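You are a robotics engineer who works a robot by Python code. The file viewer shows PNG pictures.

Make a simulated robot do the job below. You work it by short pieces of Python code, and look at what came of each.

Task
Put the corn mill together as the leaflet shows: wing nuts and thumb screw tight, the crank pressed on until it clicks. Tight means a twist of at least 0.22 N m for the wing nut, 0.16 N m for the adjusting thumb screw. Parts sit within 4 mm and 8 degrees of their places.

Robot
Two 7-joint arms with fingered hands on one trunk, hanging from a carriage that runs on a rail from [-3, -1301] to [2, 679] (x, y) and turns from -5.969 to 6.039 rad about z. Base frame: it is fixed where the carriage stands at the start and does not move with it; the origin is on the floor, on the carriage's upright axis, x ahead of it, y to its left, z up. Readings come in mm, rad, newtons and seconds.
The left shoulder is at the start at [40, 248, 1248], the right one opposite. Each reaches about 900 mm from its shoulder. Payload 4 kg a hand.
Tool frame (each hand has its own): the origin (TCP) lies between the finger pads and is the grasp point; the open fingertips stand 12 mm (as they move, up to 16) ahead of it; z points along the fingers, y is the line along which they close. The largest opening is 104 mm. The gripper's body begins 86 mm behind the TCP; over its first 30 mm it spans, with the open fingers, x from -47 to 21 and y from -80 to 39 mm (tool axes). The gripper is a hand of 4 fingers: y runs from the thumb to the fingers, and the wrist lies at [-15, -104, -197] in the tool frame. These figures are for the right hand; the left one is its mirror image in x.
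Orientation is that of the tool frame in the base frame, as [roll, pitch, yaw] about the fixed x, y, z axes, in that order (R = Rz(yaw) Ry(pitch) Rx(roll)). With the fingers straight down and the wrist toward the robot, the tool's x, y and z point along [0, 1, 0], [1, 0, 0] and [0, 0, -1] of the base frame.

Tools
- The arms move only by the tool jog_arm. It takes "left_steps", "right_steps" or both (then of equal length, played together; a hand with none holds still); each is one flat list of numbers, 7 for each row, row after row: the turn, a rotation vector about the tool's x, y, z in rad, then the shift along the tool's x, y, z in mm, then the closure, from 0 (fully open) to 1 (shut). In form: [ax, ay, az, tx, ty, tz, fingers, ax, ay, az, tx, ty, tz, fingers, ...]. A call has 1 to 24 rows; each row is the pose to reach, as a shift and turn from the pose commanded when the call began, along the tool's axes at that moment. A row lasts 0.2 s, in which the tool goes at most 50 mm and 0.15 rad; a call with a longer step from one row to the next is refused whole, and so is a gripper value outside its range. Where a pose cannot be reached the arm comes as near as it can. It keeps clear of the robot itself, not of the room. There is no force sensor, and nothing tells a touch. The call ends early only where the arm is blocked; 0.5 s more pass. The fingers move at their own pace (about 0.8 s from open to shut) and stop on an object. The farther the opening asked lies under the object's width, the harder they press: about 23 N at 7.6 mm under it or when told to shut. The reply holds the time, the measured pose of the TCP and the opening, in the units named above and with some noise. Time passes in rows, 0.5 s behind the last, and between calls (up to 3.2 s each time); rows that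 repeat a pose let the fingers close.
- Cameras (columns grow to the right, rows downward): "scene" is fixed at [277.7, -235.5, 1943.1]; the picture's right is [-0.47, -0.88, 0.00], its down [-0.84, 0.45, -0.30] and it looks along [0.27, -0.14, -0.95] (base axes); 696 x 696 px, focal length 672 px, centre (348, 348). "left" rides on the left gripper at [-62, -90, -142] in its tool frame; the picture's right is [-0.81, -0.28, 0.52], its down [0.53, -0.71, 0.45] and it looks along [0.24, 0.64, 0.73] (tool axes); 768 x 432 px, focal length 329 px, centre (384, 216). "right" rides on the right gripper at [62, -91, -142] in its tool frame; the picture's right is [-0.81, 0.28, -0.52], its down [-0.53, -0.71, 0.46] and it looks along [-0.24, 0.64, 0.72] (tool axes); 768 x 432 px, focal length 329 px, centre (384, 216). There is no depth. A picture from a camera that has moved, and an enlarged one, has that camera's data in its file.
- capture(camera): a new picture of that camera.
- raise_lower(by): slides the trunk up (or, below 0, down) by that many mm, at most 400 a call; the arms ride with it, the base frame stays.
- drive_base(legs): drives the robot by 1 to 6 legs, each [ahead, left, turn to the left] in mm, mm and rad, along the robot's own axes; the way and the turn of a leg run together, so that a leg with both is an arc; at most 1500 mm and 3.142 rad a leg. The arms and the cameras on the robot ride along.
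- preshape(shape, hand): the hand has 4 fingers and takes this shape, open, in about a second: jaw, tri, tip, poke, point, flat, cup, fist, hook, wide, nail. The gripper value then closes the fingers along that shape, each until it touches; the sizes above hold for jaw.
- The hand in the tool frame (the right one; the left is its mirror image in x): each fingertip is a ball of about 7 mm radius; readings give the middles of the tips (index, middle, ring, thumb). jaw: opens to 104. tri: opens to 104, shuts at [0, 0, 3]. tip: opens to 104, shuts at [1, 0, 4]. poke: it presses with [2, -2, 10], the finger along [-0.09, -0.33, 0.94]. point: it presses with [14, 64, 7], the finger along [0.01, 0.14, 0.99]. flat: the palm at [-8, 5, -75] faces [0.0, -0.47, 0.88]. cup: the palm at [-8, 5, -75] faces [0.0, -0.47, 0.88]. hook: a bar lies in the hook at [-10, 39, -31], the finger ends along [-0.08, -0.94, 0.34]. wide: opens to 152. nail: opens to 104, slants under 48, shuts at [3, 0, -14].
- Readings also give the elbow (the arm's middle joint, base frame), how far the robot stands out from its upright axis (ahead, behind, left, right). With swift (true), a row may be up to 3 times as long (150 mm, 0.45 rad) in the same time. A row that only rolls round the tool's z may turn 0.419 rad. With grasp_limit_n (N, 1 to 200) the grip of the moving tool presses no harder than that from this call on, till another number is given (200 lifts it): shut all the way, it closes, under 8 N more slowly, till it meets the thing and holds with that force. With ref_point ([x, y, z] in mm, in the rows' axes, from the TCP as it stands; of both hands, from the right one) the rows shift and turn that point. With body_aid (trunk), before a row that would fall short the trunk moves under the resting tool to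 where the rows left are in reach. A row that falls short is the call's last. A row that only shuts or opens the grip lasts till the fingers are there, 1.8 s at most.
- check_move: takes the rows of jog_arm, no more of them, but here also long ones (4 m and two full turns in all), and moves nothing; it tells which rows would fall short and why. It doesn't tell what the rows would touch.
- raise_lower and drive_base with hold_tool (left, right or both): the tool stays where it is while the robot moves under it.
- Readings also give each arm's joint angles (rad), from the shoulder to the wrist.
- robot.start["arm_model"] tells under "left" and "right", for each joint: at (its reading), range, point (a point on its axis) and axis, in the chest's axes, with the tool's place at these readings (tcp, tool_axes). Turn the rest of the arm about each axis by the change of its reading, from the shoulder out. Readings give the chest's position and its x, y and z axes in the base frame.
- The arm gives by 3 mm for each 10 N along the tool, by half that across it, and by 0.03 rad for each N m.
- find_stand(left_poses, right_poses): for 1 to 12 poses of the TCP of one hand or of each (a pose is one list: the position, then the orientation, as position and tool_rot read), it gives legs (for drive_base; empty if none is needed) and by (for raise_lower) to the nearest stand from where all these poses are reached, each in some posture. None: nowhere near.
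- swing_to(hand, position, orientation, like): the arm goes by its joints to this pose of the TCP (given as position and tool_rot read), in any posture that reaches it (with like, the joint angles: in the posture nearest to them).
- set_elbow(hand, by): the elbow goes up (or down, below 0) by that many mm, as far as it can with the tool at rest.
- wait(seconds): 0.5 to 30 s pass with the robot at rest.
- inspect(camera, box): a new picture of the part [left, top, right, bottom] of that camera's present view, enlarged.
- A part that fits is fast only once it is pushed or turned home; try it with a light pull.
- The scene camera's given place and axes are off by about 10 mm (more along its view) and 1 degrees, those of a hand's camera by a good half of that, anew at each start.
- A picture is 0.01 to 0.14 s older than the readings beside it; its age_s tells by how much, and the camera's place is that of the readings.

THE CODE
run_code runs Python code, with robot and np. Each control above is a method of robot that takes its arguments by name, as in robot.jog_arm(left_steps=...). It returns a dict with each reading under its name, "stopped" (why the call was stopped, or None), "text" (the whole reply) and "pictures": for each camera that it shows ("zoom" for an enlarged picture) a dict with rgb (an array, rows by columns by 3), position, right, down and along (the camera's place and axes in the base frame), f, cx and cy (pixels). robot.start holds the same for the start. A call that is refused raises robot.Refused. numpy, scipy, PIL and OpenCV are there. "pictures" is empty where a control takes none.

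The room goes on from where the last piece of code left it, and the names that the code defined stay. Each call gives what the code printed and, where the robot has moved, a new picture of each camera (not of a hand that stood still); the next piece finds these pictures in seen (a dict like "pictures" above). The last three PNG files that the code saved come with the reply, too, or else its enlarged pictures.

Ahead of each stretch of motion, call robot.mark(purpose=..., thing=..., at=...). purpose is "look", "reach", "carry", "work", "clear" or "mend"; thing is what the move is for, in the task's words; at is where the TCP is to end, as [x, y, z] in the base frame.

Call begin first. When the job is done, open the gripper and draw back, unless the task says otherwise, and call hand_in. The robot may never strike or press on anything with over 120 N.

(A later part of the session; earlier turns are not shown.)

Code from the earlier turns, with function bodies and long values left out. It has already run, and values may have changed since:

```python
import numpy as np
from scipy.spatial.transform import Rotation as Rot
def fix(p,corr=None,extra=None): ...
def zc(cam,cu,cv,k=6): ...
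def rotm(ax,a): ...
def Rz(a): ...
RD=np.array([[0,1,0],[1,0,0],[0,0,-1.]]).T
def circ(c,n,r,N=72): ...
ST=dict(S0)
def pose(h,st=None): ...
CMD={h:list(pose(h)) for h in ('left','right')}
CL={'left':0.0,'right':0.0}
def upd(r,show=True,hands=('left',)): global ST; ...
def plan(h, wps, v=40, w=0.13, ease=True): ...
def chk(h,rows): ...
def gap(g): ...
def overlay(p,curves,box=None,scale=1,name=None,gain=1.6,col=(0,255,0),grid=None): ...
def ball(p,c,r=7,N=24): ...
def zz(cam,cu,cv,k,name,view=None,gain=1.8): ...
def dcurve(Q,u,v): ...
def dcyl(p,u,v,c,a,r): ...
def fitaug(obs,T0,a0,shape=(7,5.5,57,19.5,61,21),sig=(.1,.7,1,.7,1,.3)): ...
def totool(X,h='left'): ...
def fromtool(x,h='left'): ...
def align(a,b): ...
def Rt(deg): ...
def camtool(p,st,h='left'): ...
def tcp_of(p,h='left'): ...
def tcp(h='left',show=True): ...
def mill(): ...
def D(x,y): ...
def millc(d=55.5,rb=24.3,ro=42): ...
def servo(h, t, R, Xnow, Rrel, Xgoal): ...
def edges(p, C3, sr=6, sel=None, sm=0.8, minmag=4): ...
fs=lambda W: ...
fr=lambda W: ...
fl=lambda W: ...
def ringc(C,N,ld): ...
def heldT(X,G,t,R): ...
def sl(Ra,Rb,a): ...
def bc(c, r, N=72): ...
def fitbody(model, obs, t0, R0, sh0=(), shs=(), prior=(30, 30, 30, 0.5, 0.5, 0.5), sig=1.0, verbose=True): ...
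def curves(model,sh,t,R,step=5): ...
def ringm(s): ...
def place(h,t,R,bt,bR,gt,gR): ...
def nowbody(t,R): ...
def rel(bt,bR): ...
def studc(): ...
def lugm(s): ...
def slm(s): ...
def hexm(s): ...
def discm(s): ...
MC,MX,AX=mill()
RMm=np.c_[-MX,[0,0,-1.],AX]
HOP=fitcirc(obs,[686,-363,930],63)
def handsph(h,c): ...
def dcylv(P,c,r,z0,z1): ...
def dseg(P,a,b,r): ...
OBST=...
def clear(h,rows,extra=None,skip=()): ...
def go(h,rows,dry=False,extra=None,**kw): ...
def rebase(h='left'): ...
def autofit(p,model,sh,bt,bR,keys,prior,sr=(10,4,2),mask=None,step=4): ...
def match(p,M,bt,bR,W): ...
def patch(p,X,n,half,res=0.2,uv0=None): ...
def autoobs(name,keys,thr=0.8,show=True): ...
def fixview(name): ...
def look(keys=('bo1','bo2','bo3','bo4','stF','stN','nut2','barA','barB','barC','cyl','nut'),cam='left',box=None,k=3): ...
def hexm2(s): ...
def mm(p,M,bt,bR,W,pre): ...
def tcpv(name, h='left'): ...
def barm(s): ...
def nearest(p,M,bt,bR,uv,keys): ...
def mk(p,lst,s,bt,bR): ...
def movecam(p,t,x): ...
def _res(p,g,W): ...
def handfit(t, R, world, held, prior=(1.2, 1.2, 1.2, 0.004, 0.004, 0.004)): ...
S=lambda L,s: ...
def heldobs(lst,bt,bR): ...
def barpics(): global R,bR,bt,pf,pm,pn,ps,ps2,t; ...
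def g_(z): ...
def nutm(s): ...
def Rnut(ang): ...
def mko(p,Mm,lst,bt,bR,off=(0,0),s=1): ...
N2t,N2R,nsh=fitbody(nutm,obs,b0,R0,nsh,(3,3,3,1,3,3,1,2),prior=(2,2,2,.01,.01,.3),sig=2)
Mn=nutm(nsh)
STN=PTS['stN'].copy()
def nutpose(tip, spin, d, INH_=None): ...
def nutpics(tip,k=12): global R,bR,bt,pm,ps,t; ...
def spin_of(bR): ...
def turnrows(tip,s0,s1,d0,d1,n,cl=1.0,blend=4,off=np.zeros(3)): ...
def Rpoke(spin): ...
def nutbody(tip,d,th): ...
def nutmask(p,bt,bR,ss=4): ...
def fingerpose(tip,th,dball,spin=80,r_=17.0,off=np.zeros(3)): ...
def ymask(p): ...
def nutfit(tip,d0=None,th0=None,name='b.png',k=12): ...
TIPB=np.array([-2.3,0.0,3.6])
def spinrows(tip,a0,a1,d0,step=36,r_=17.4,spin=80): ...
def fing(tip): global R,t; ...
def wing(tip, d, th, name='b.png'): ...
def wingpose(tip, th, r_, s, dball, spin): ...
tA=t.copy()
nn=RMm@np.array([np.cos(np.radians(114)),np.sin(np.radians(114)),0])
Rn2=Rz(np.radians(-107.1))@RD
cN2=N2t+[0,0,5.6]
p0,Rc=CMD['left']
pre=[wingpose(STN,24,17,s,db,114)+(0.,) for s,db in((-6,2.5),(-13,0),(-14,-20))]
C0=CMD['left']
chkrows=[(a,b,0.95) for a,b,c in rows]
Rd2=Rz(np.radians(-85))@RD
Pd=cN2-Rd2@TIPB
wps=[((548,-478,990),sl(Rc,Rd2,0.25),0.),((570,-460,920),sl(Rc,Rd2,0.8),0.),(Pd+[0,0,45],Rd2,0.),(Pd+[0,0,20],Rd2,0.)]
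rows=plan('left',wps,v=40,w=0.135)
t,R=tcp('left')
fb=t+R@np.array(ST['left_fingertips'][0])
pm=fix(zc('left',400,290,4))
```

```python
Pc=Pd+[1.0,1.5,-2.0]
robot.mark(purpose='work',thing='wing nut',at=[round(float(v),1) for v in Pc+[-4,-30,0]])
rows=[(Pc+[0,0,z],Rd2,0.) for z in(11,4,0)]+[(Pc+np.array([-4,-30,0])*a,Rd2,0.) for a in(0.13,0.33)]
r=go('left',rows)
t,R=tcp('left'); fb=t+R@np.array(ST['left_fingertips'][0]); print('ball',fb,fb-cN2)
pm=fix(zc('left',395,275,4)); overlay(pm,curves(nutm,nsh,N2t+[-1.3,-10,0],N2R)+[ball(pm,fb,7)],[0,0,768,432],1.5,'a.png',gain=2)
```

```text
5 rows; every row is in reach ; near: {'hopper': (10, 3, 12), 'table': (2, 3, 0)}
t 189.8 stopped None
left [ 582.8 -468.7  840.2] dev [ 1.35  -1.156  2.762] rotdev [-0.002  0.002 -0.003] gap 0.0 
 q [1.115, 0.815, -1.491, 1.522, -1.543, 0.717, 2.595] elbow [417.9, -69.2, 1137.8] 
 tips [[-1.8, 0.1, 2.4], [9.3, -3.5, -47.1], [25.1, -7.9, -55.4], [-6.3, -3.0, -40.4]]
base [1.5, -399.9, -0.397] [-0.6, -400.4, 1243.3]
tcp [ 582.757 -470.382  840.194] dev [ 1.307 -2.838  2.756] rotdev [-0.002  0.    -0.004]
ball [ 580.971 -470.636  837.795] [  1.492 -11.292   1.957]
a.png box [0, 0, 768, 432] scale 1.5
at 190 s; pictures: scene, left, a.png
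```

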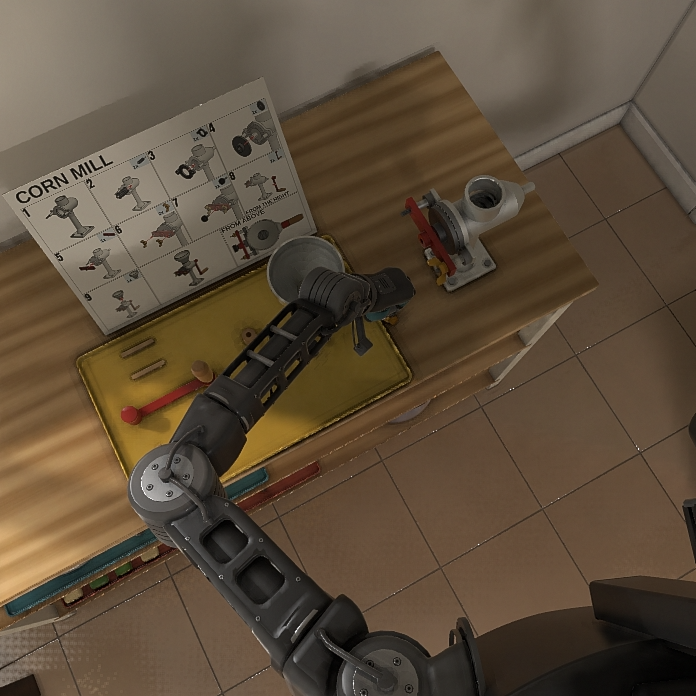

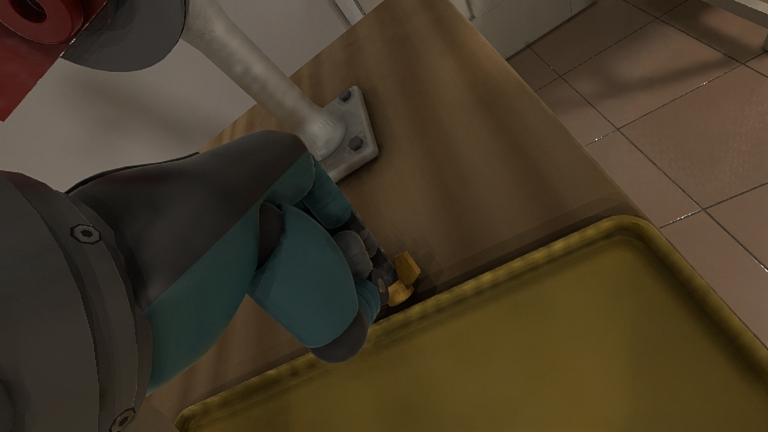

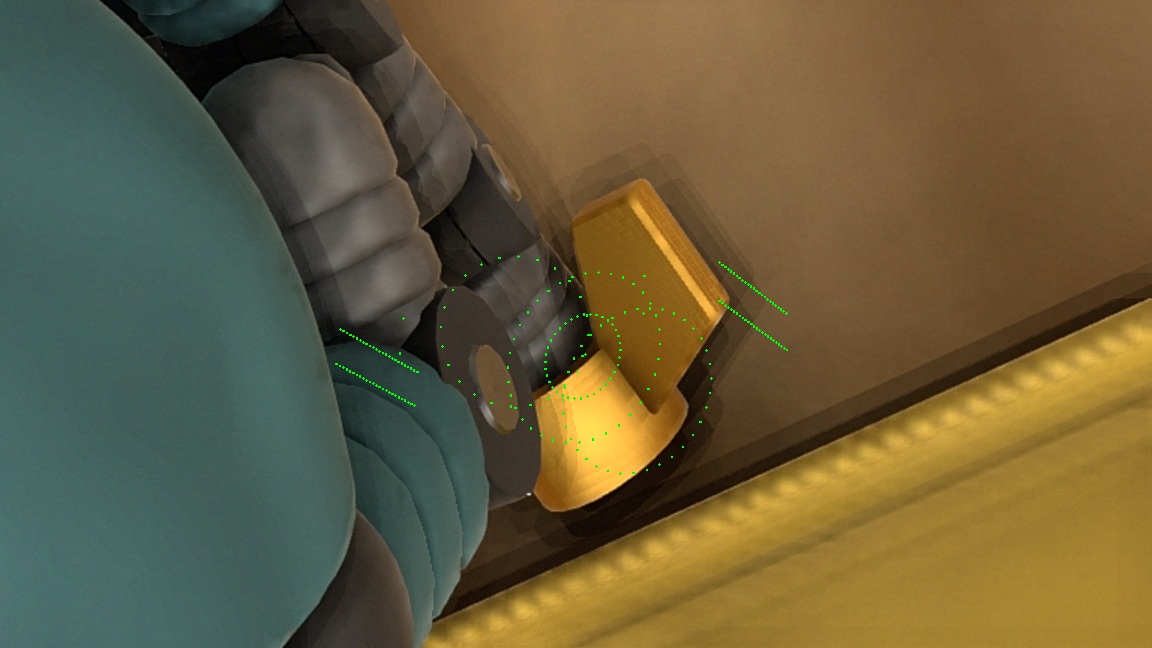

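```python
R0=rotm([1,0,0],np.radians(30))@N2R; b0=N2t+[1,-7,2.5]
overlay(pm,curves(nutm,nsh,b0,R0),[0,0,768,432],1.5,'b.png',gain=2)
obs=[(pm,k,S([uv],1.5)) for uv,k in [((573,220),'inr'),((643,178),'onr'),((633,200),'onl'),((729,297),'wnr'),((720,318),'wnl')]]
obs+=[(pm,'bot',S([(688,405),(665,447),(620,488),(570,511),(540,502)],1.5)),(pm,'top',S([(535,398),(565,378),(600,350)],1.5))]
for sw in (False,True):
    ob=[(p_,(k[:2]+{'l':'r','r':'l'}[k[2]] if sw and len(k)==3 and k[2] in 'lr' else k),W) for p_,k,W in obs]
    bt2,bR2,_=fitbody(nutm,ob,b0,R0,nsh,[.1]*8,prior=(3,5,2,.3,.3,.3),sig=1.5)
    print('axis',bR2[:,2],'tilt',np.degrees(np.arccos(-bR2[2,2])),'bottom centre',bt2+bR2[:,2]*10.6,'wing dir',bR2[:,1])
    overlay(pm,curves(nutm,nsh,bt2,bR2),[0,0,768,432],1.5,'a.png' if not sw else 'c.png',gain=2)
```

```text
b.png box [0, 0, 768, 432] scale 1.5
t [ 579.476 -467.355  835.327] rot vs R0 (deg) [ 7.036 10.188  1.796] shape [20.675 13.077 11.67  -0.464 20.746 -1.771  8.478 10.661] rms 4.27 sd [0.828 0.891 1.846] [0.992 2.623 1.764]
axis [-0.065  0.668 -0.742] tilt 42.13044103990621 bottom centre [ 578.789 -460.278  827.466] wing dir [ 0.942 -0.205 -0.267]
a.png box [0, 0, 768, 432] scale 1.5
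t [ 580.173 -467.927  834.274] rot vs R0 (deg) [ 6.699  8.649 -0.692] shape [20.68  13.058 11.662  1.682 20.736 -1.772  8.495 10.68 ] rms 1.37 sd [0.747 0.793 1.645] [0.747 1.831 1.338]
axis [-0.072  0.646 -0.76 ] tilt 40.519671962390476 bottom centre [ 579.415 -461.082  826.216] wing dir [ 0.955 -0.176 -0.239]
c.png box [0, 0, 768, 432] scale 1.5
at 190 s; pictures: b.png, a.png, c.png
```

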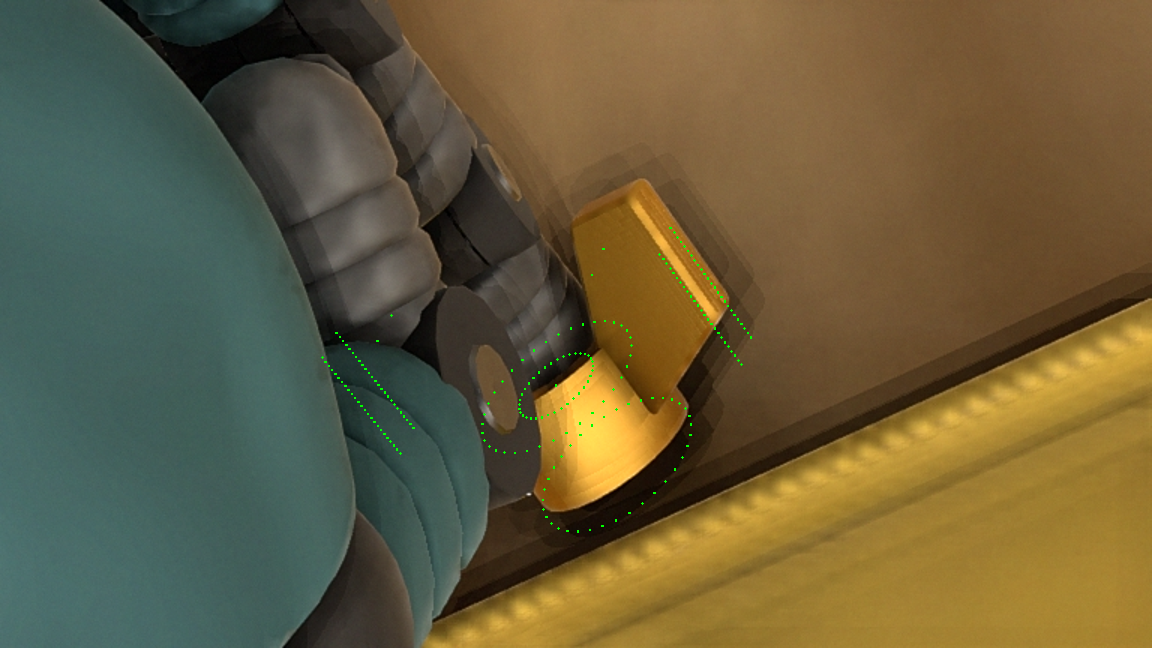

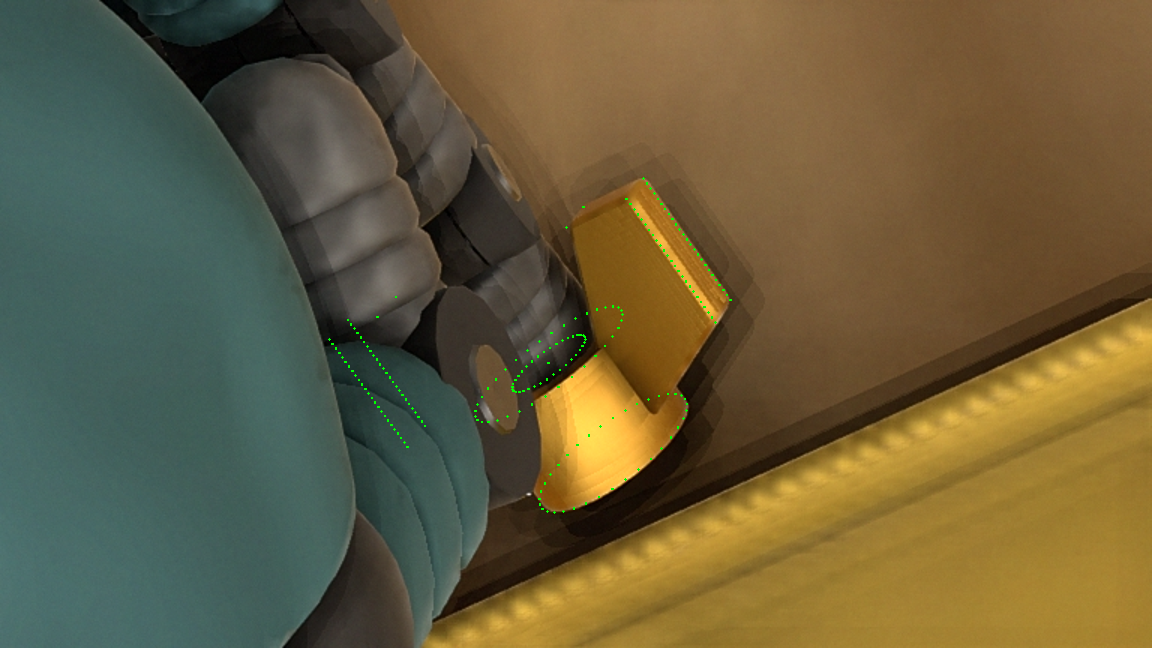

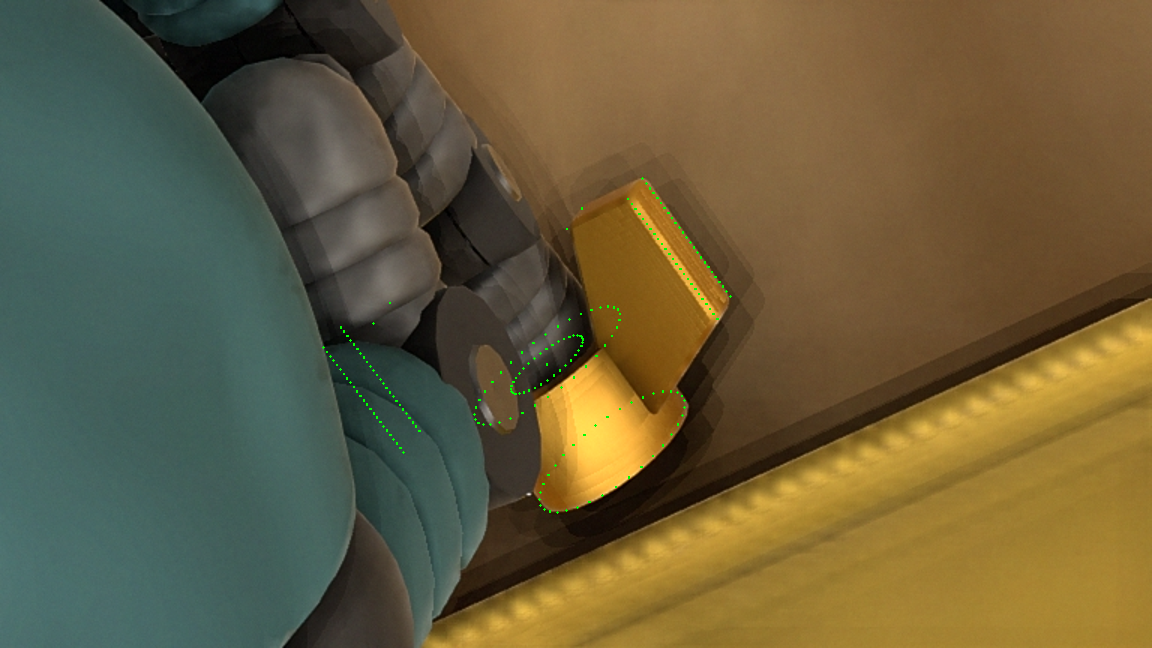

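```python
robot.mark(purpose='mend',thing='wing nut',at=[round(float(v),1) for v in Pc+[0,0,30]])
rows=[(Pc+np.array([-4,-30,0])*a+[0,0,z],Rd2,0.) for a,z in((0.22,0),(0.1,0),(0.02,0),(0.0,0.3))]
r=go('left',rows)
t,R=tcp('left'); fb=t+R@np.array(ST['left_fingertips'][0]); print('ball',fb,fb-cN2)
pm=fix(zc('left',395,275,4)); overlay(pm,curves(nutm,nsh,N2t,N2R)+[ball(pm,fb,7)],[0,0,768,432],1.5,'a.png',gain=2)
```

```text
4 rows; every row is in reach ; near: {'hopper': (10, 4, 12), 'table': (2, 1, 0)}
t 191.3 stopped None
left [ 583.5 -462.5  841.9] dev [ 0.73  -4.856  4.162] rotdev [-0.009  0.001 -0.005] gap 0.0 
 q [1.108, 0.836, -1.484, 1.532, -1.531, 0.717, 2.578] elbow [412.6, -65.1, 1139.7] 
 tips [[-2.3, 3.3, 4.2], [9.3, -3.5, -47.1], [25.1, -7.9, -55.4], [-6.3, -3.0, -40.4]]
base [1.5, -399.9, -0.397] [-0.6, -400.8, 1243.3]
tcp [ 583.677 -462.659  841.186] dev [ 0.907 -5.016  3.448] rotdev [-0.009 -0.    -0.004]
ball [ 581.661 -466.177  837.016] [ 2.183 -6.832  1.178]
a.png box [0, 0, 768, 432] scale 1.5
at 191 s; pictures: scene, left, a.png
```

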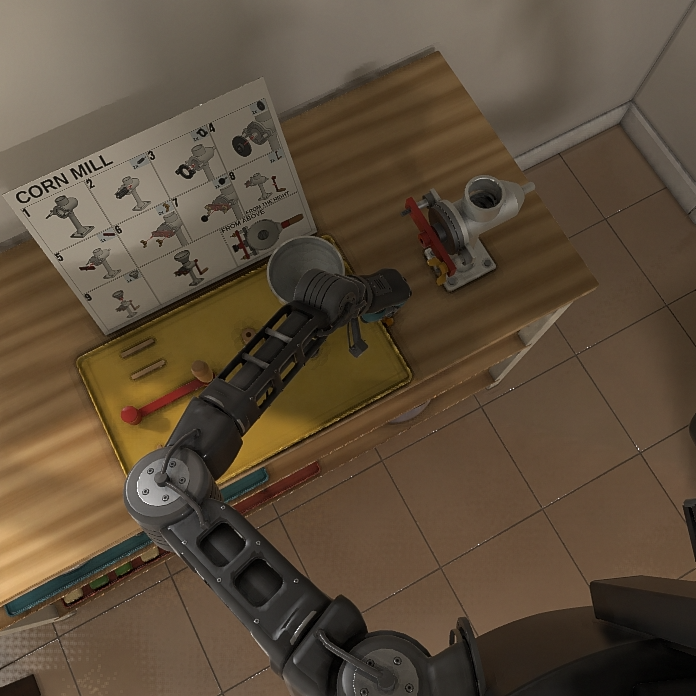

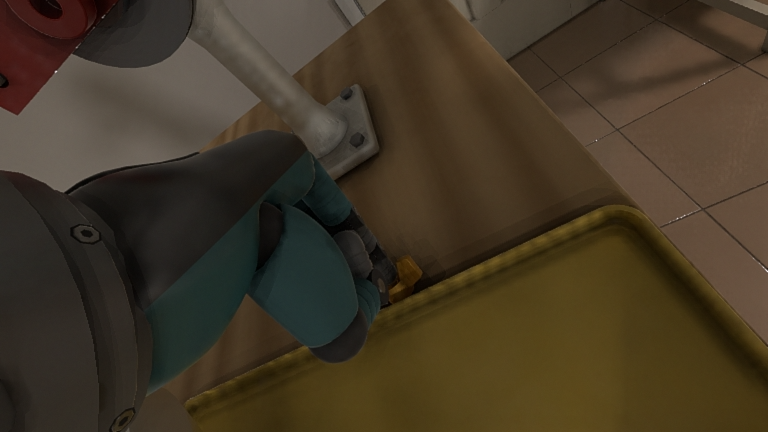

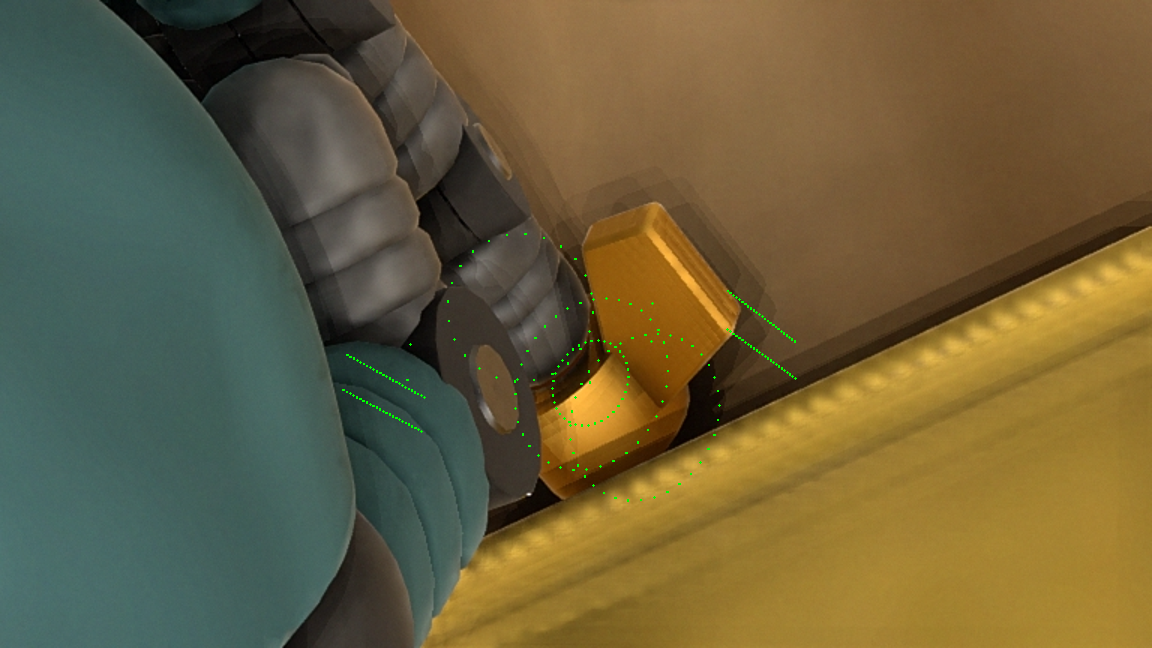

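```python
rows=[(Pc+np.array(o),Rd2,0.) for o in((0.5,-4.5,2.5),(0.8,-6.5,6),(0.8,-8,13),(1,-9,24),(1,-9,36))]
r=go('left',rows)
t,R=tcp('left')
rim=[np.linspace((500,-450.4,831.6),(660,-450.4,831.6),60)]
pm=fix(zc('left',410,300,4)); overlay(pm,curves(nutm,nsh,N2t,N2R)+rim,[0,0,768,432],1.5,'a.png',gain=2)
ps=fix(zc('scene',385,318,12)); overlay(ps,curves(nutm,nsh,N2t,N2R)+rim,[0,0,696,696],1.3,'b.png',gain=2)
```

```text
5 rows; every row is in reach ; near: {'hopper': (13, 1, 12), 'table': (5, 1, 0), 'nutN': (30, 5, 11)}
t 193.0 stopped None
left [ 582.1 -468.3  874.2] dev [-1.67  -1.656  0.762] rotdev [ 0.002  0.001 -0.004] gap 0.0 
 q [1.159, 0.848, -1.471, 1.583, -1.548, 0.773, 2.646] elbow [419.6, -65.1, 1149.7] 
 tips [[-2.9, -0.3, 2.2], [9.3, -3.5, -47.1], [25.1, -7.9, -55.4], [-6.1, -4.3, -41.8]]
base [1.5, -399.9, -0.397] [-0.9, -400.5, 1243.3]
tcp [ 582.08  -468.624  874.045] dev [-1.69  -1.98   0.607] rotdev [-0.     0.002 -0.004]
a.png box [0, 0, 768, 432] scale 1.5
b.png box [0, 0, 696, 696] scale 1.3
at 193 s; pictures: scene, left, a.png, b.png
```

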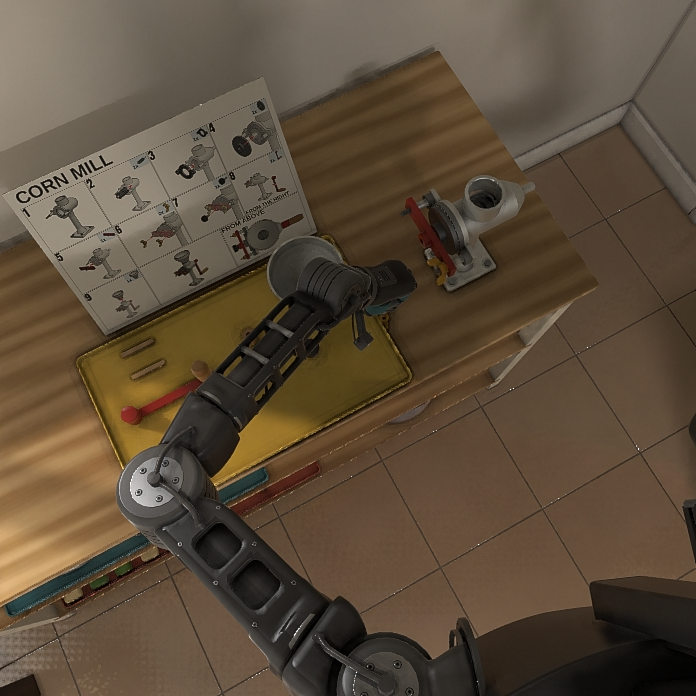

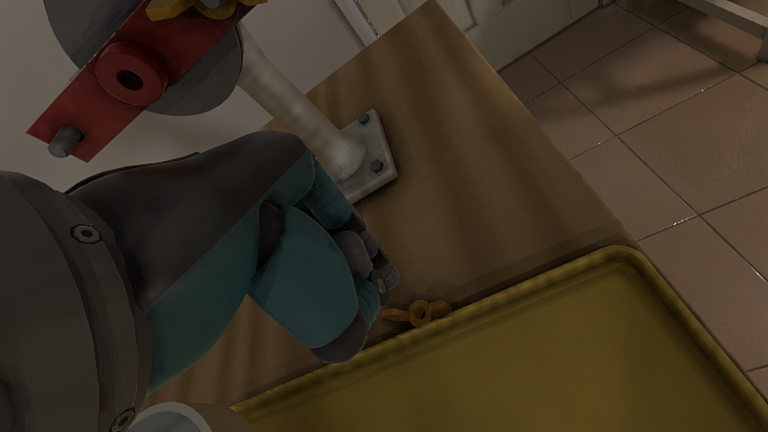

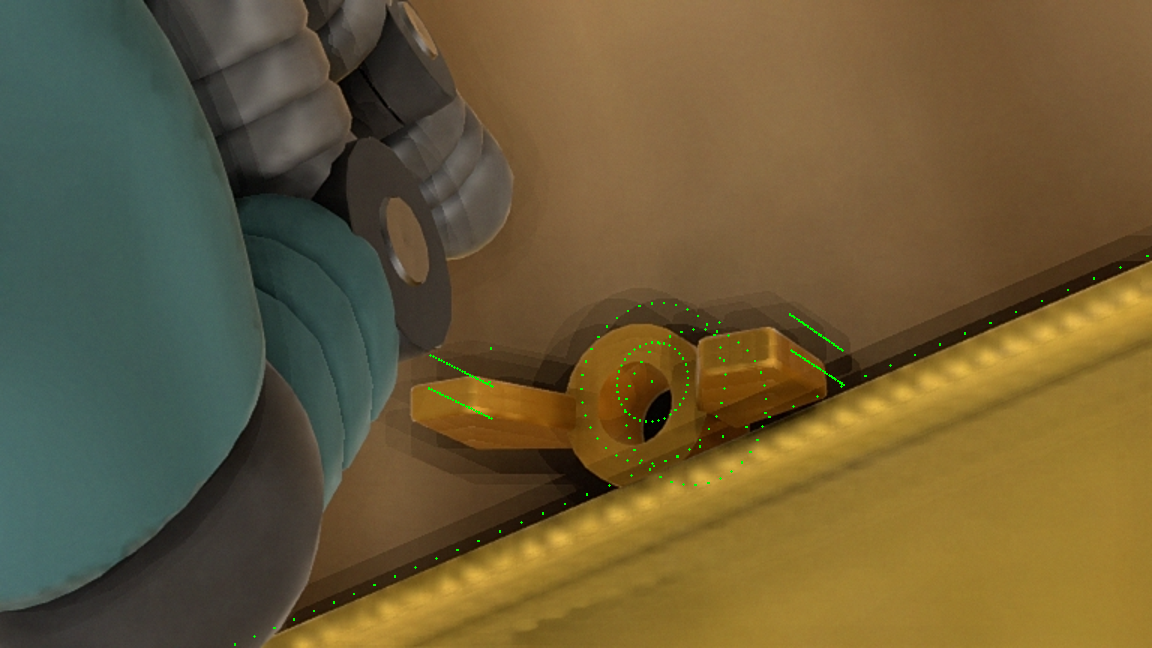

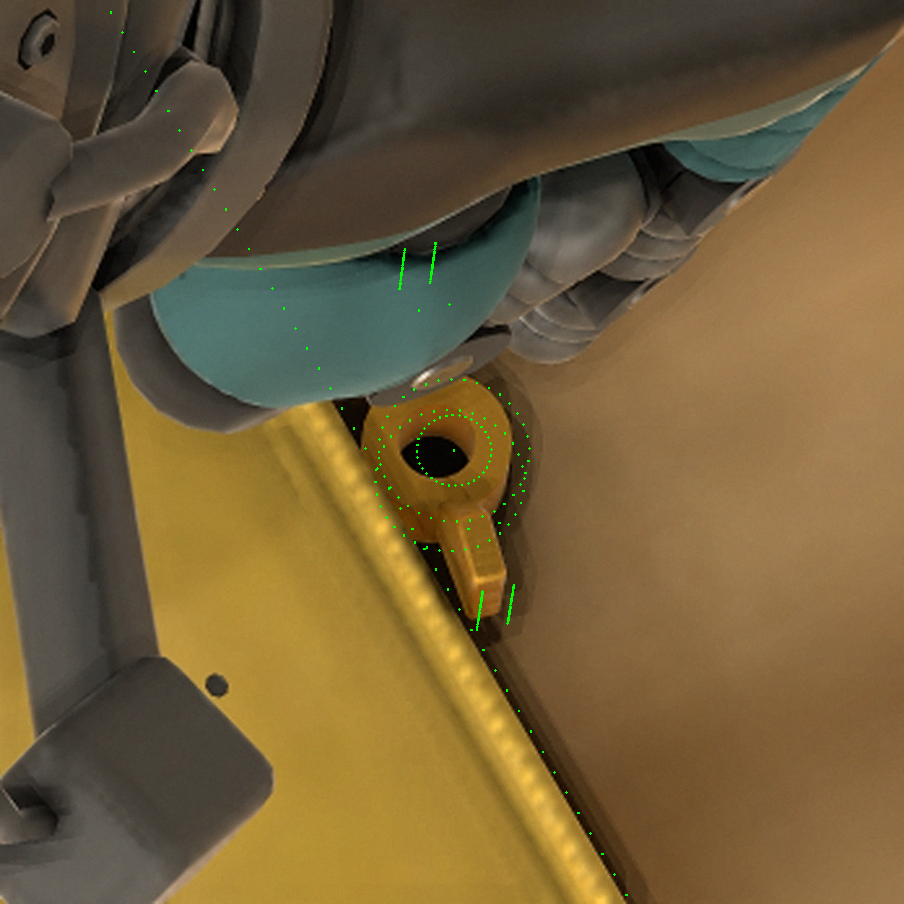

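```python
b0=N2t+[2,1.2,0]
obs=mko(pm,Mn,[((700,343),'i'),((770,326),'o'),((777,365),'o'),((701,377),'i'),((822,365),'w'),((826,397),'w'),((411,390),'o'),((412,420),'o'),((470,378),'i'),((475,410),'i'),((635,403),'C')],b0,N2R,s=1.5)
obs+=mko(ps,Mn,[((437,443),'C'),((460,518),'i'),((487,510),'i'),((503,572),'o'),((473,578),'o')],b0,N2R,s=1.3)
print([o[1] for o in obs])
N2t_,N2R_,_=fitbody(nutm,obs,b0,N2R,nsh,[.1]*8,prior=(3,3,.3,.01,.01,.3),sig=1.5)
ang2=np.degrees(np.arctan2(N2R_[1,1],N2R_[0,1])); print(ang2)
N2t=np.r_[N2t_[:2],830.2]; N2R=Rnut(np.radians(ang2))
Rw=Rz(np.radians(ang2-90))@RD
Wp=N2t+17*N2R[:,1]; Wp[2]=838.3+3.0
print(Wp,chk('left',[(Wp+[0,0,25],Rw,0.),(Wp,Rw,0.),(Wp+[-8,-30,3],Rz(np.radians(35))@Rw,0.)]))
print(clear('left',[(Wp+[0,0,25],Rw,0.8),(Wp,Rw,0.8)]))
ph=fix(zc('scene',305,275,4)); overlay(ph,[circ(HOP[0],(0,0,1),63.5,72)],[0,0,696,696],1.2,'a.png')
```

```text
['inl', 'onl', 'onr', 'inr', 'wnl', 'wnr', 'opr', 'opr', 'ipl', 'ipr', 'C', 'C', 'inr', 'inl', 'onl', 'onr']
t [ 581.984 -458.013  830.159] rot vs R0 (deg) [-0.342  0.091 -2.905] shape [20.688 13.17  11.721  1.741 20.675 -1.765  8.481 10.575] rms 2.13 sd [0.152 0.16  0.278] [0.468 0.466 0.329]
-14.189804946608255
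[ 598.466 -462.18   841.3  ] every row is in reach
left fingertips at the last pose, as now bent (base frame): [[588.0, -495.0, 841.0], [598.0, -488.0, 891.0], [611.0, -478.0, 899.0], [583.0, -492.0, 885.0]]
{'hopper': (-1, 2, 3), 'table': (6, 2, 0)}
a.png box [0, 0, 696, 696] scale 1.2
at 193 s; pictures: scene, a.png
```

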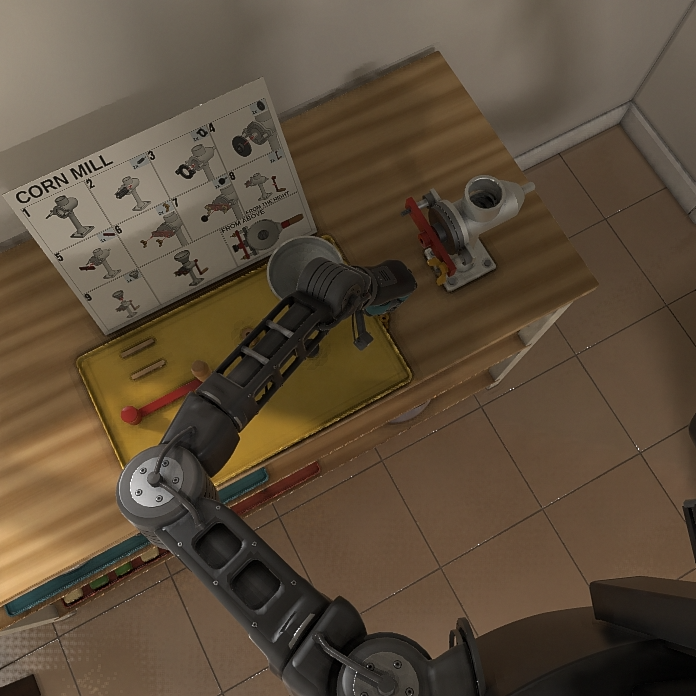

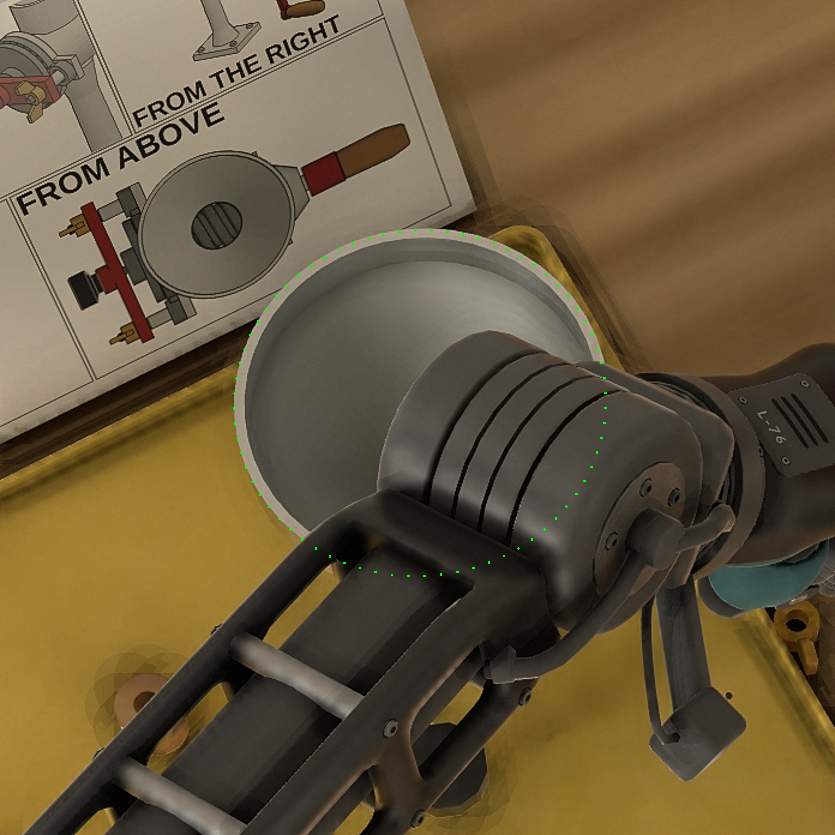

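```python
Rw=Rz(np.radians(-100))@RD; Rw=rotm(Rw[:,1],np.radians(15))@Rw; print(Rw)
Wc=N2t+17*N2R[:,1]-1.5*Rz(np.radians(-10))[:,1]; Wc[2]=838.2     # middle between the two tip centres
Wp=Wc-Rw@[-0.5,0,3.2]
print(Wp,clear('left',[(Wp+[0,0,25],Rw,0.85),(Wp,Rw,0.85)]))
assert Rw[0,2]>0
robot.mark(purpose='reach',thing='wing nut',at=[round(float(v),1) for v in Wp])
r=robot.preshape(shape='tip',hand='left'); upd(r); CL['left']=0
rows=[(CMD['left'][0]+a*(Wp+[0,0,24]-CMD['left'][0]),sl(Rd2,Rw,a),gap(14)) for a in(0.25,0.55,0.85,1.0)]
r=go('left',rows)
t,R=tcp('left'); tp=np.array(ST['left_fingertips']); fb=t+tp[[0,3]]@R.T; print(fb,fb.mean(0)-Wc)
pm=fix(zc('left',400,290,4)); overlay(pm,curves(nutm,nsh,N2t,N2R)+[ball(pm,f,7) for f in fb],[0,0,768,432],1.5,'a.png',gain=2)
```

```text
[[ 0.951 -0.174  0.255]
 [-0.168 -0.985 -0.045]
 [ 0.259 -0.    -0.966]]
[ 597.865 -463.597  841.42 ] {'hopper': (18, 2, 12), 'table': (4, 2, 4), 'nutN': (33, 1, 11)}
t 193.9 stopped None
left [ 582.  -468.4  874. ] dev [-1.77  -1.756  0.562] rotdev [ 0.002  0.001 -0.006] gap 97.1 
 q [1.159, 0.848, -1.471, 1.583, -1.548, 0.771, 2.644] elbow [419.6, -65.1, 1149.7] 
 tips [[-0.4, 55.9, 3.1], [9.3, -3.5, -47.1], [25.1, -7.9, -55.4], [0.1, -55.5, 2.5]]
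base [1.5, -399.9, -0.397] [-0.9, -400.4, 1243.3]
4 rows; every row is in reach ; near: {'hopper': (23, 4, 2), 'table': (28, 4, 4), 'nutN': (30, 1, 11)}
t 195.3 stopped None
left [ 597.9 -464.5  866.7] dev [ 0.035 -0.903  1.28 ] rotdev [ 0.003  0.    -0.003] gap 23.5 
 q [1.131, 0.867, -1.47, 1.606, -1.6, 0.695, 2.309] elbow [414.4, -56.0, 1146.6] 
 tips [[0.4, 18.3, 3.8], [8.8, -4.8, -46.5], [25.1, -7.9, -55.4], [0.3, -22.2, 3.0]]
base [1.5, -399.9, -0.397] [-0.8, -400.5, 1243.3]
tcp [ 599.484 -465.844  866.405] dev [ 1.619 -2.247  0.984] rotdev [-0.002 -0.003 -0.003]
[[ 597.603 -484.104  862.866]
 [ 604.474 -444.189  863.561]] [ 2.833 -0.49  25.013]
a.png box [0, 0, 768, 432] scale 1.5
at 195 s; pictures: scene, left, a.png
```

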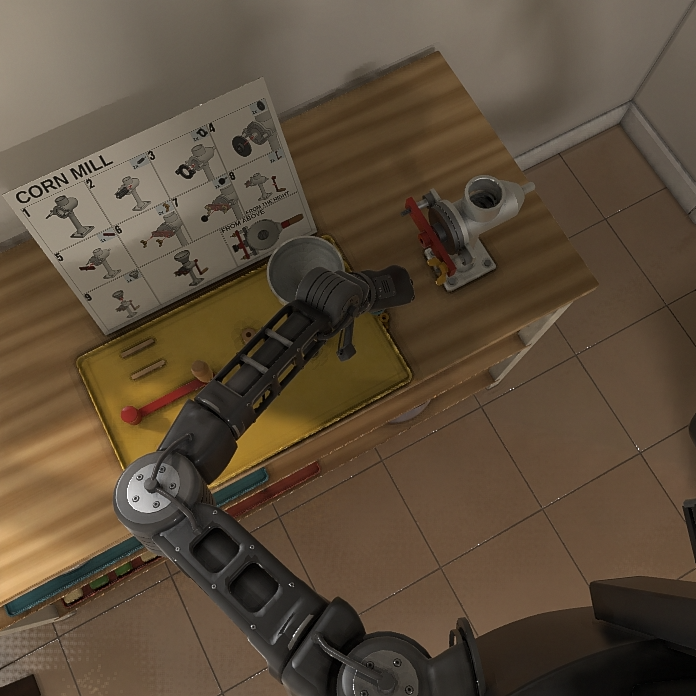

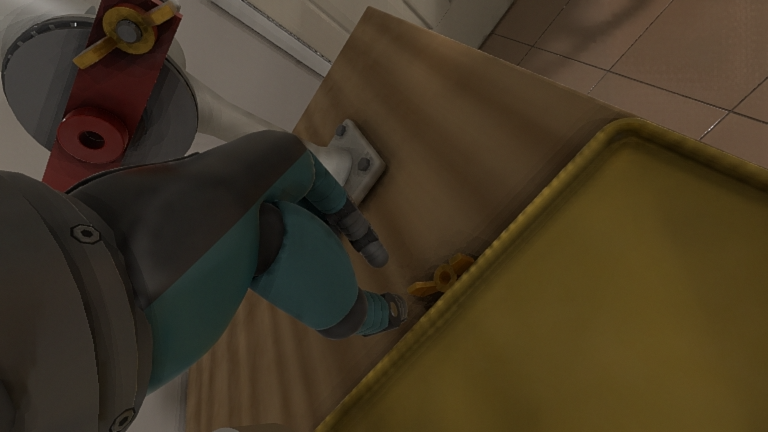

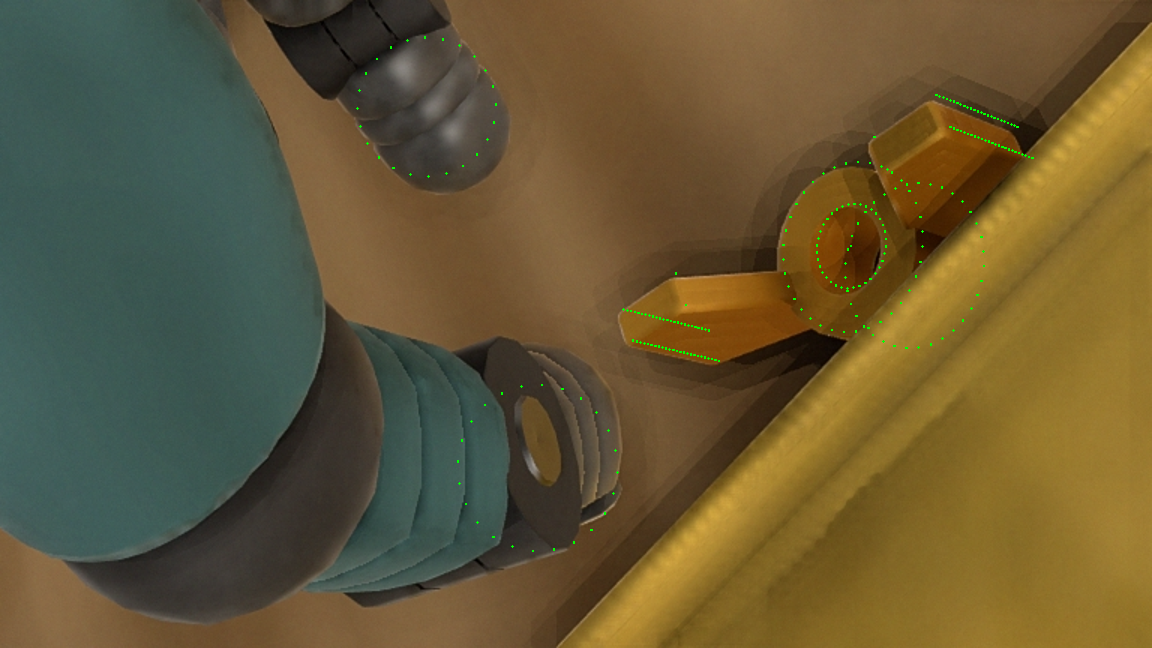

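```python
Wg=Wp+[-1.6,0.8,-0.6]
rows=[(Wg+[0,0,z],Rw,gap(g)) for z,g in((14,14),(5,13),(0,13))]+[(Wg,Rw,1.0)]*4
r=go('left',rows,grasp_limit_n=10)
t,R=tcp('left'); tp=np.array(ST['left_fingertips']); fb=t+tp[[0,3]]@R.T; print(fb,fb.mean(0)-Wc)
pm=fix(zc('left',410,270,4)); overlay(pm,curves(nutm,nsh,N2t,N2R)+[ball(pm,f,7) for f in fb],[0,0,768,432],1.5,'a.png',gain=2)
```

```text
7 rows; every row is in reach ; near: {'hopper': (19, 7, 12), 'table': (4, 7, 4)}
t 198.3 stopped None
left [ 595.7 -463.   840.5] dev [-0.565 -0.203 -0.32 ] rotdev [ 0.003  0.    -0.003] gap 0.3 
 q [1.093, 0.85, -1.477, 1.574, -1.607, 0.656, 2.283] elbow [413.6, -58.5, 1139.0] 
 tips [[-0.8, 7.1, 4.3], [9.4, -2.8, -56.2], [25.3, -6.0, -63.7], [-0.4, -6.0, 3.6]]
base [1.5, -399.9, -0.397] [-0.9, -400.4, 1243.3]
tcp [ 595.902 -463.935  841.107] dev [-0.363 -1.138  0.287] rotdev [ 0.001  0.001 -0.002]
[[ 594.985 -470.979  836.738]
 [ 597.489 -458.119  837.532]] [-1.968 -0.892 -1.065]
a.png box [0, 0, 768, 432] scale 1.5
at 198 s; pictures: scene, left, a.png
```

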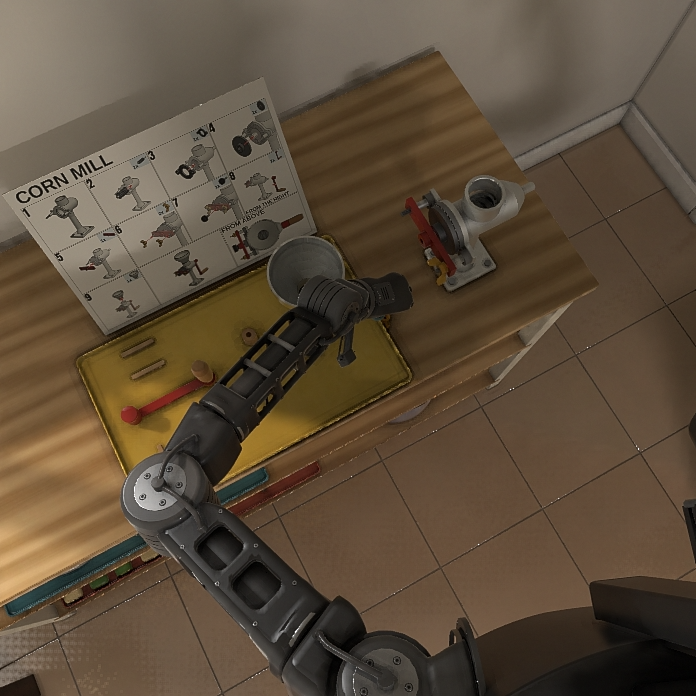

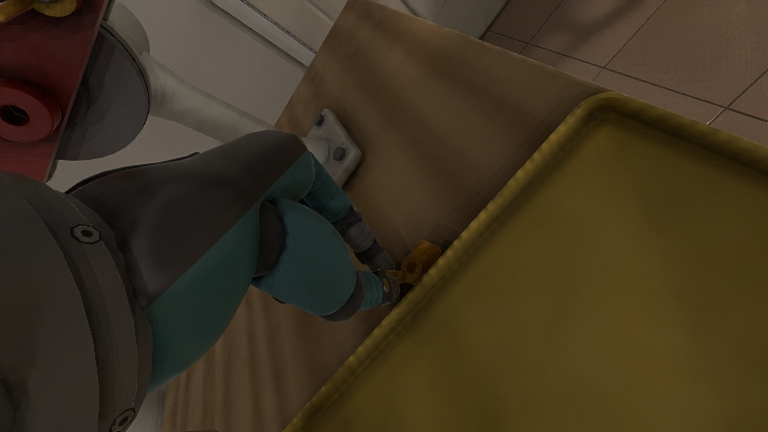

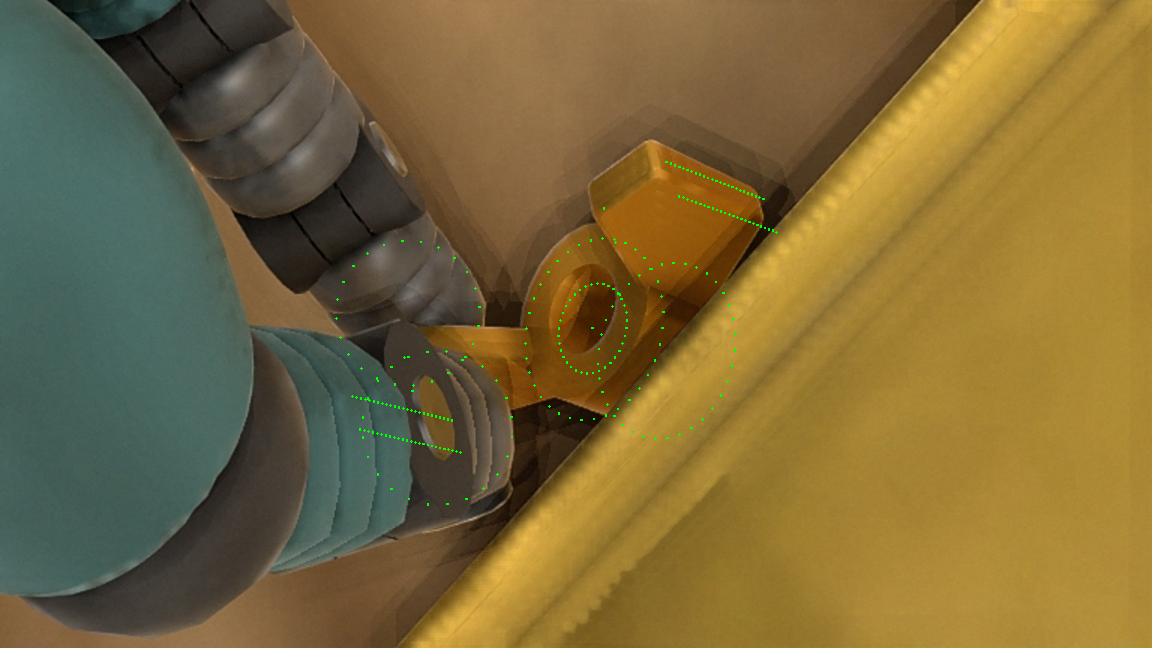

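```python
H0=np.r_[N2t[:2]+[0,-1.3],0]; H1=np.array([577,-490,0.])
def hubmove(a,b,z):
    Rr_=Rz(np.radians(55*b)); return (H0+a*(H1-H0)+Rr_@(Wg-H0)+[0,0,z],Rr_@Rw,1.0)
rows=[hubmove(*x) for x in((0.08,0,2),(0.25,0.08,3),(0.45,0.22,3),(0.62,0.37,3),(0.77,0.52,3),(0.89,0.67,3),(0.97,0.82,3),(1,0.94,2),(1,1,0.3))]
robot.mark(purpose='carry',thing='wing nut',at=[round(float(v),1) for v in rows[-1][0]])
r=go('left',rows)
t,R=tcp('left'); tp=np.array(ST['left_fingertips']); fb=t+tp[[0,3]]@R.T; print(fb)
b0=np.r_[H1[:2],830.2]; R0=Rnut(np.radians(-10+55))
pm=fix(zc('left',410,270,4)); overlay(pm,curves(nutm,nsh,b0,R0),[0,0,768,432],1.5,'a.png',gain=2,grid=50)
```

```text
9 rows; left hand would fall short: row 8, 9 (row 8: joint 5, 7 at its end (1 is at the shoulder); short by 3.0 mm and 0.122 rad; another posture of the arm reaches the last pose; with body_aid the robot looks for a place from which the rows are in reach) ; near: {'hopper': (21, 1, 12), 'table': (4, 9, 4), 'studN': (34, 9, 12), 'nutN': (23, 7, 11)}
tcp [ 595.902 -463.935  841.107] dev [-0.363 -1.138  0.287] rotdev [ 0.001  0.001 -0.002]
[[ 594.985 -470.979  836.738]
 [ 597.489 -458.119  837.532]]
a.png box [0, 0, 768, 432] scale 1.5
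at 198 s; pictures: scene, a.png
```

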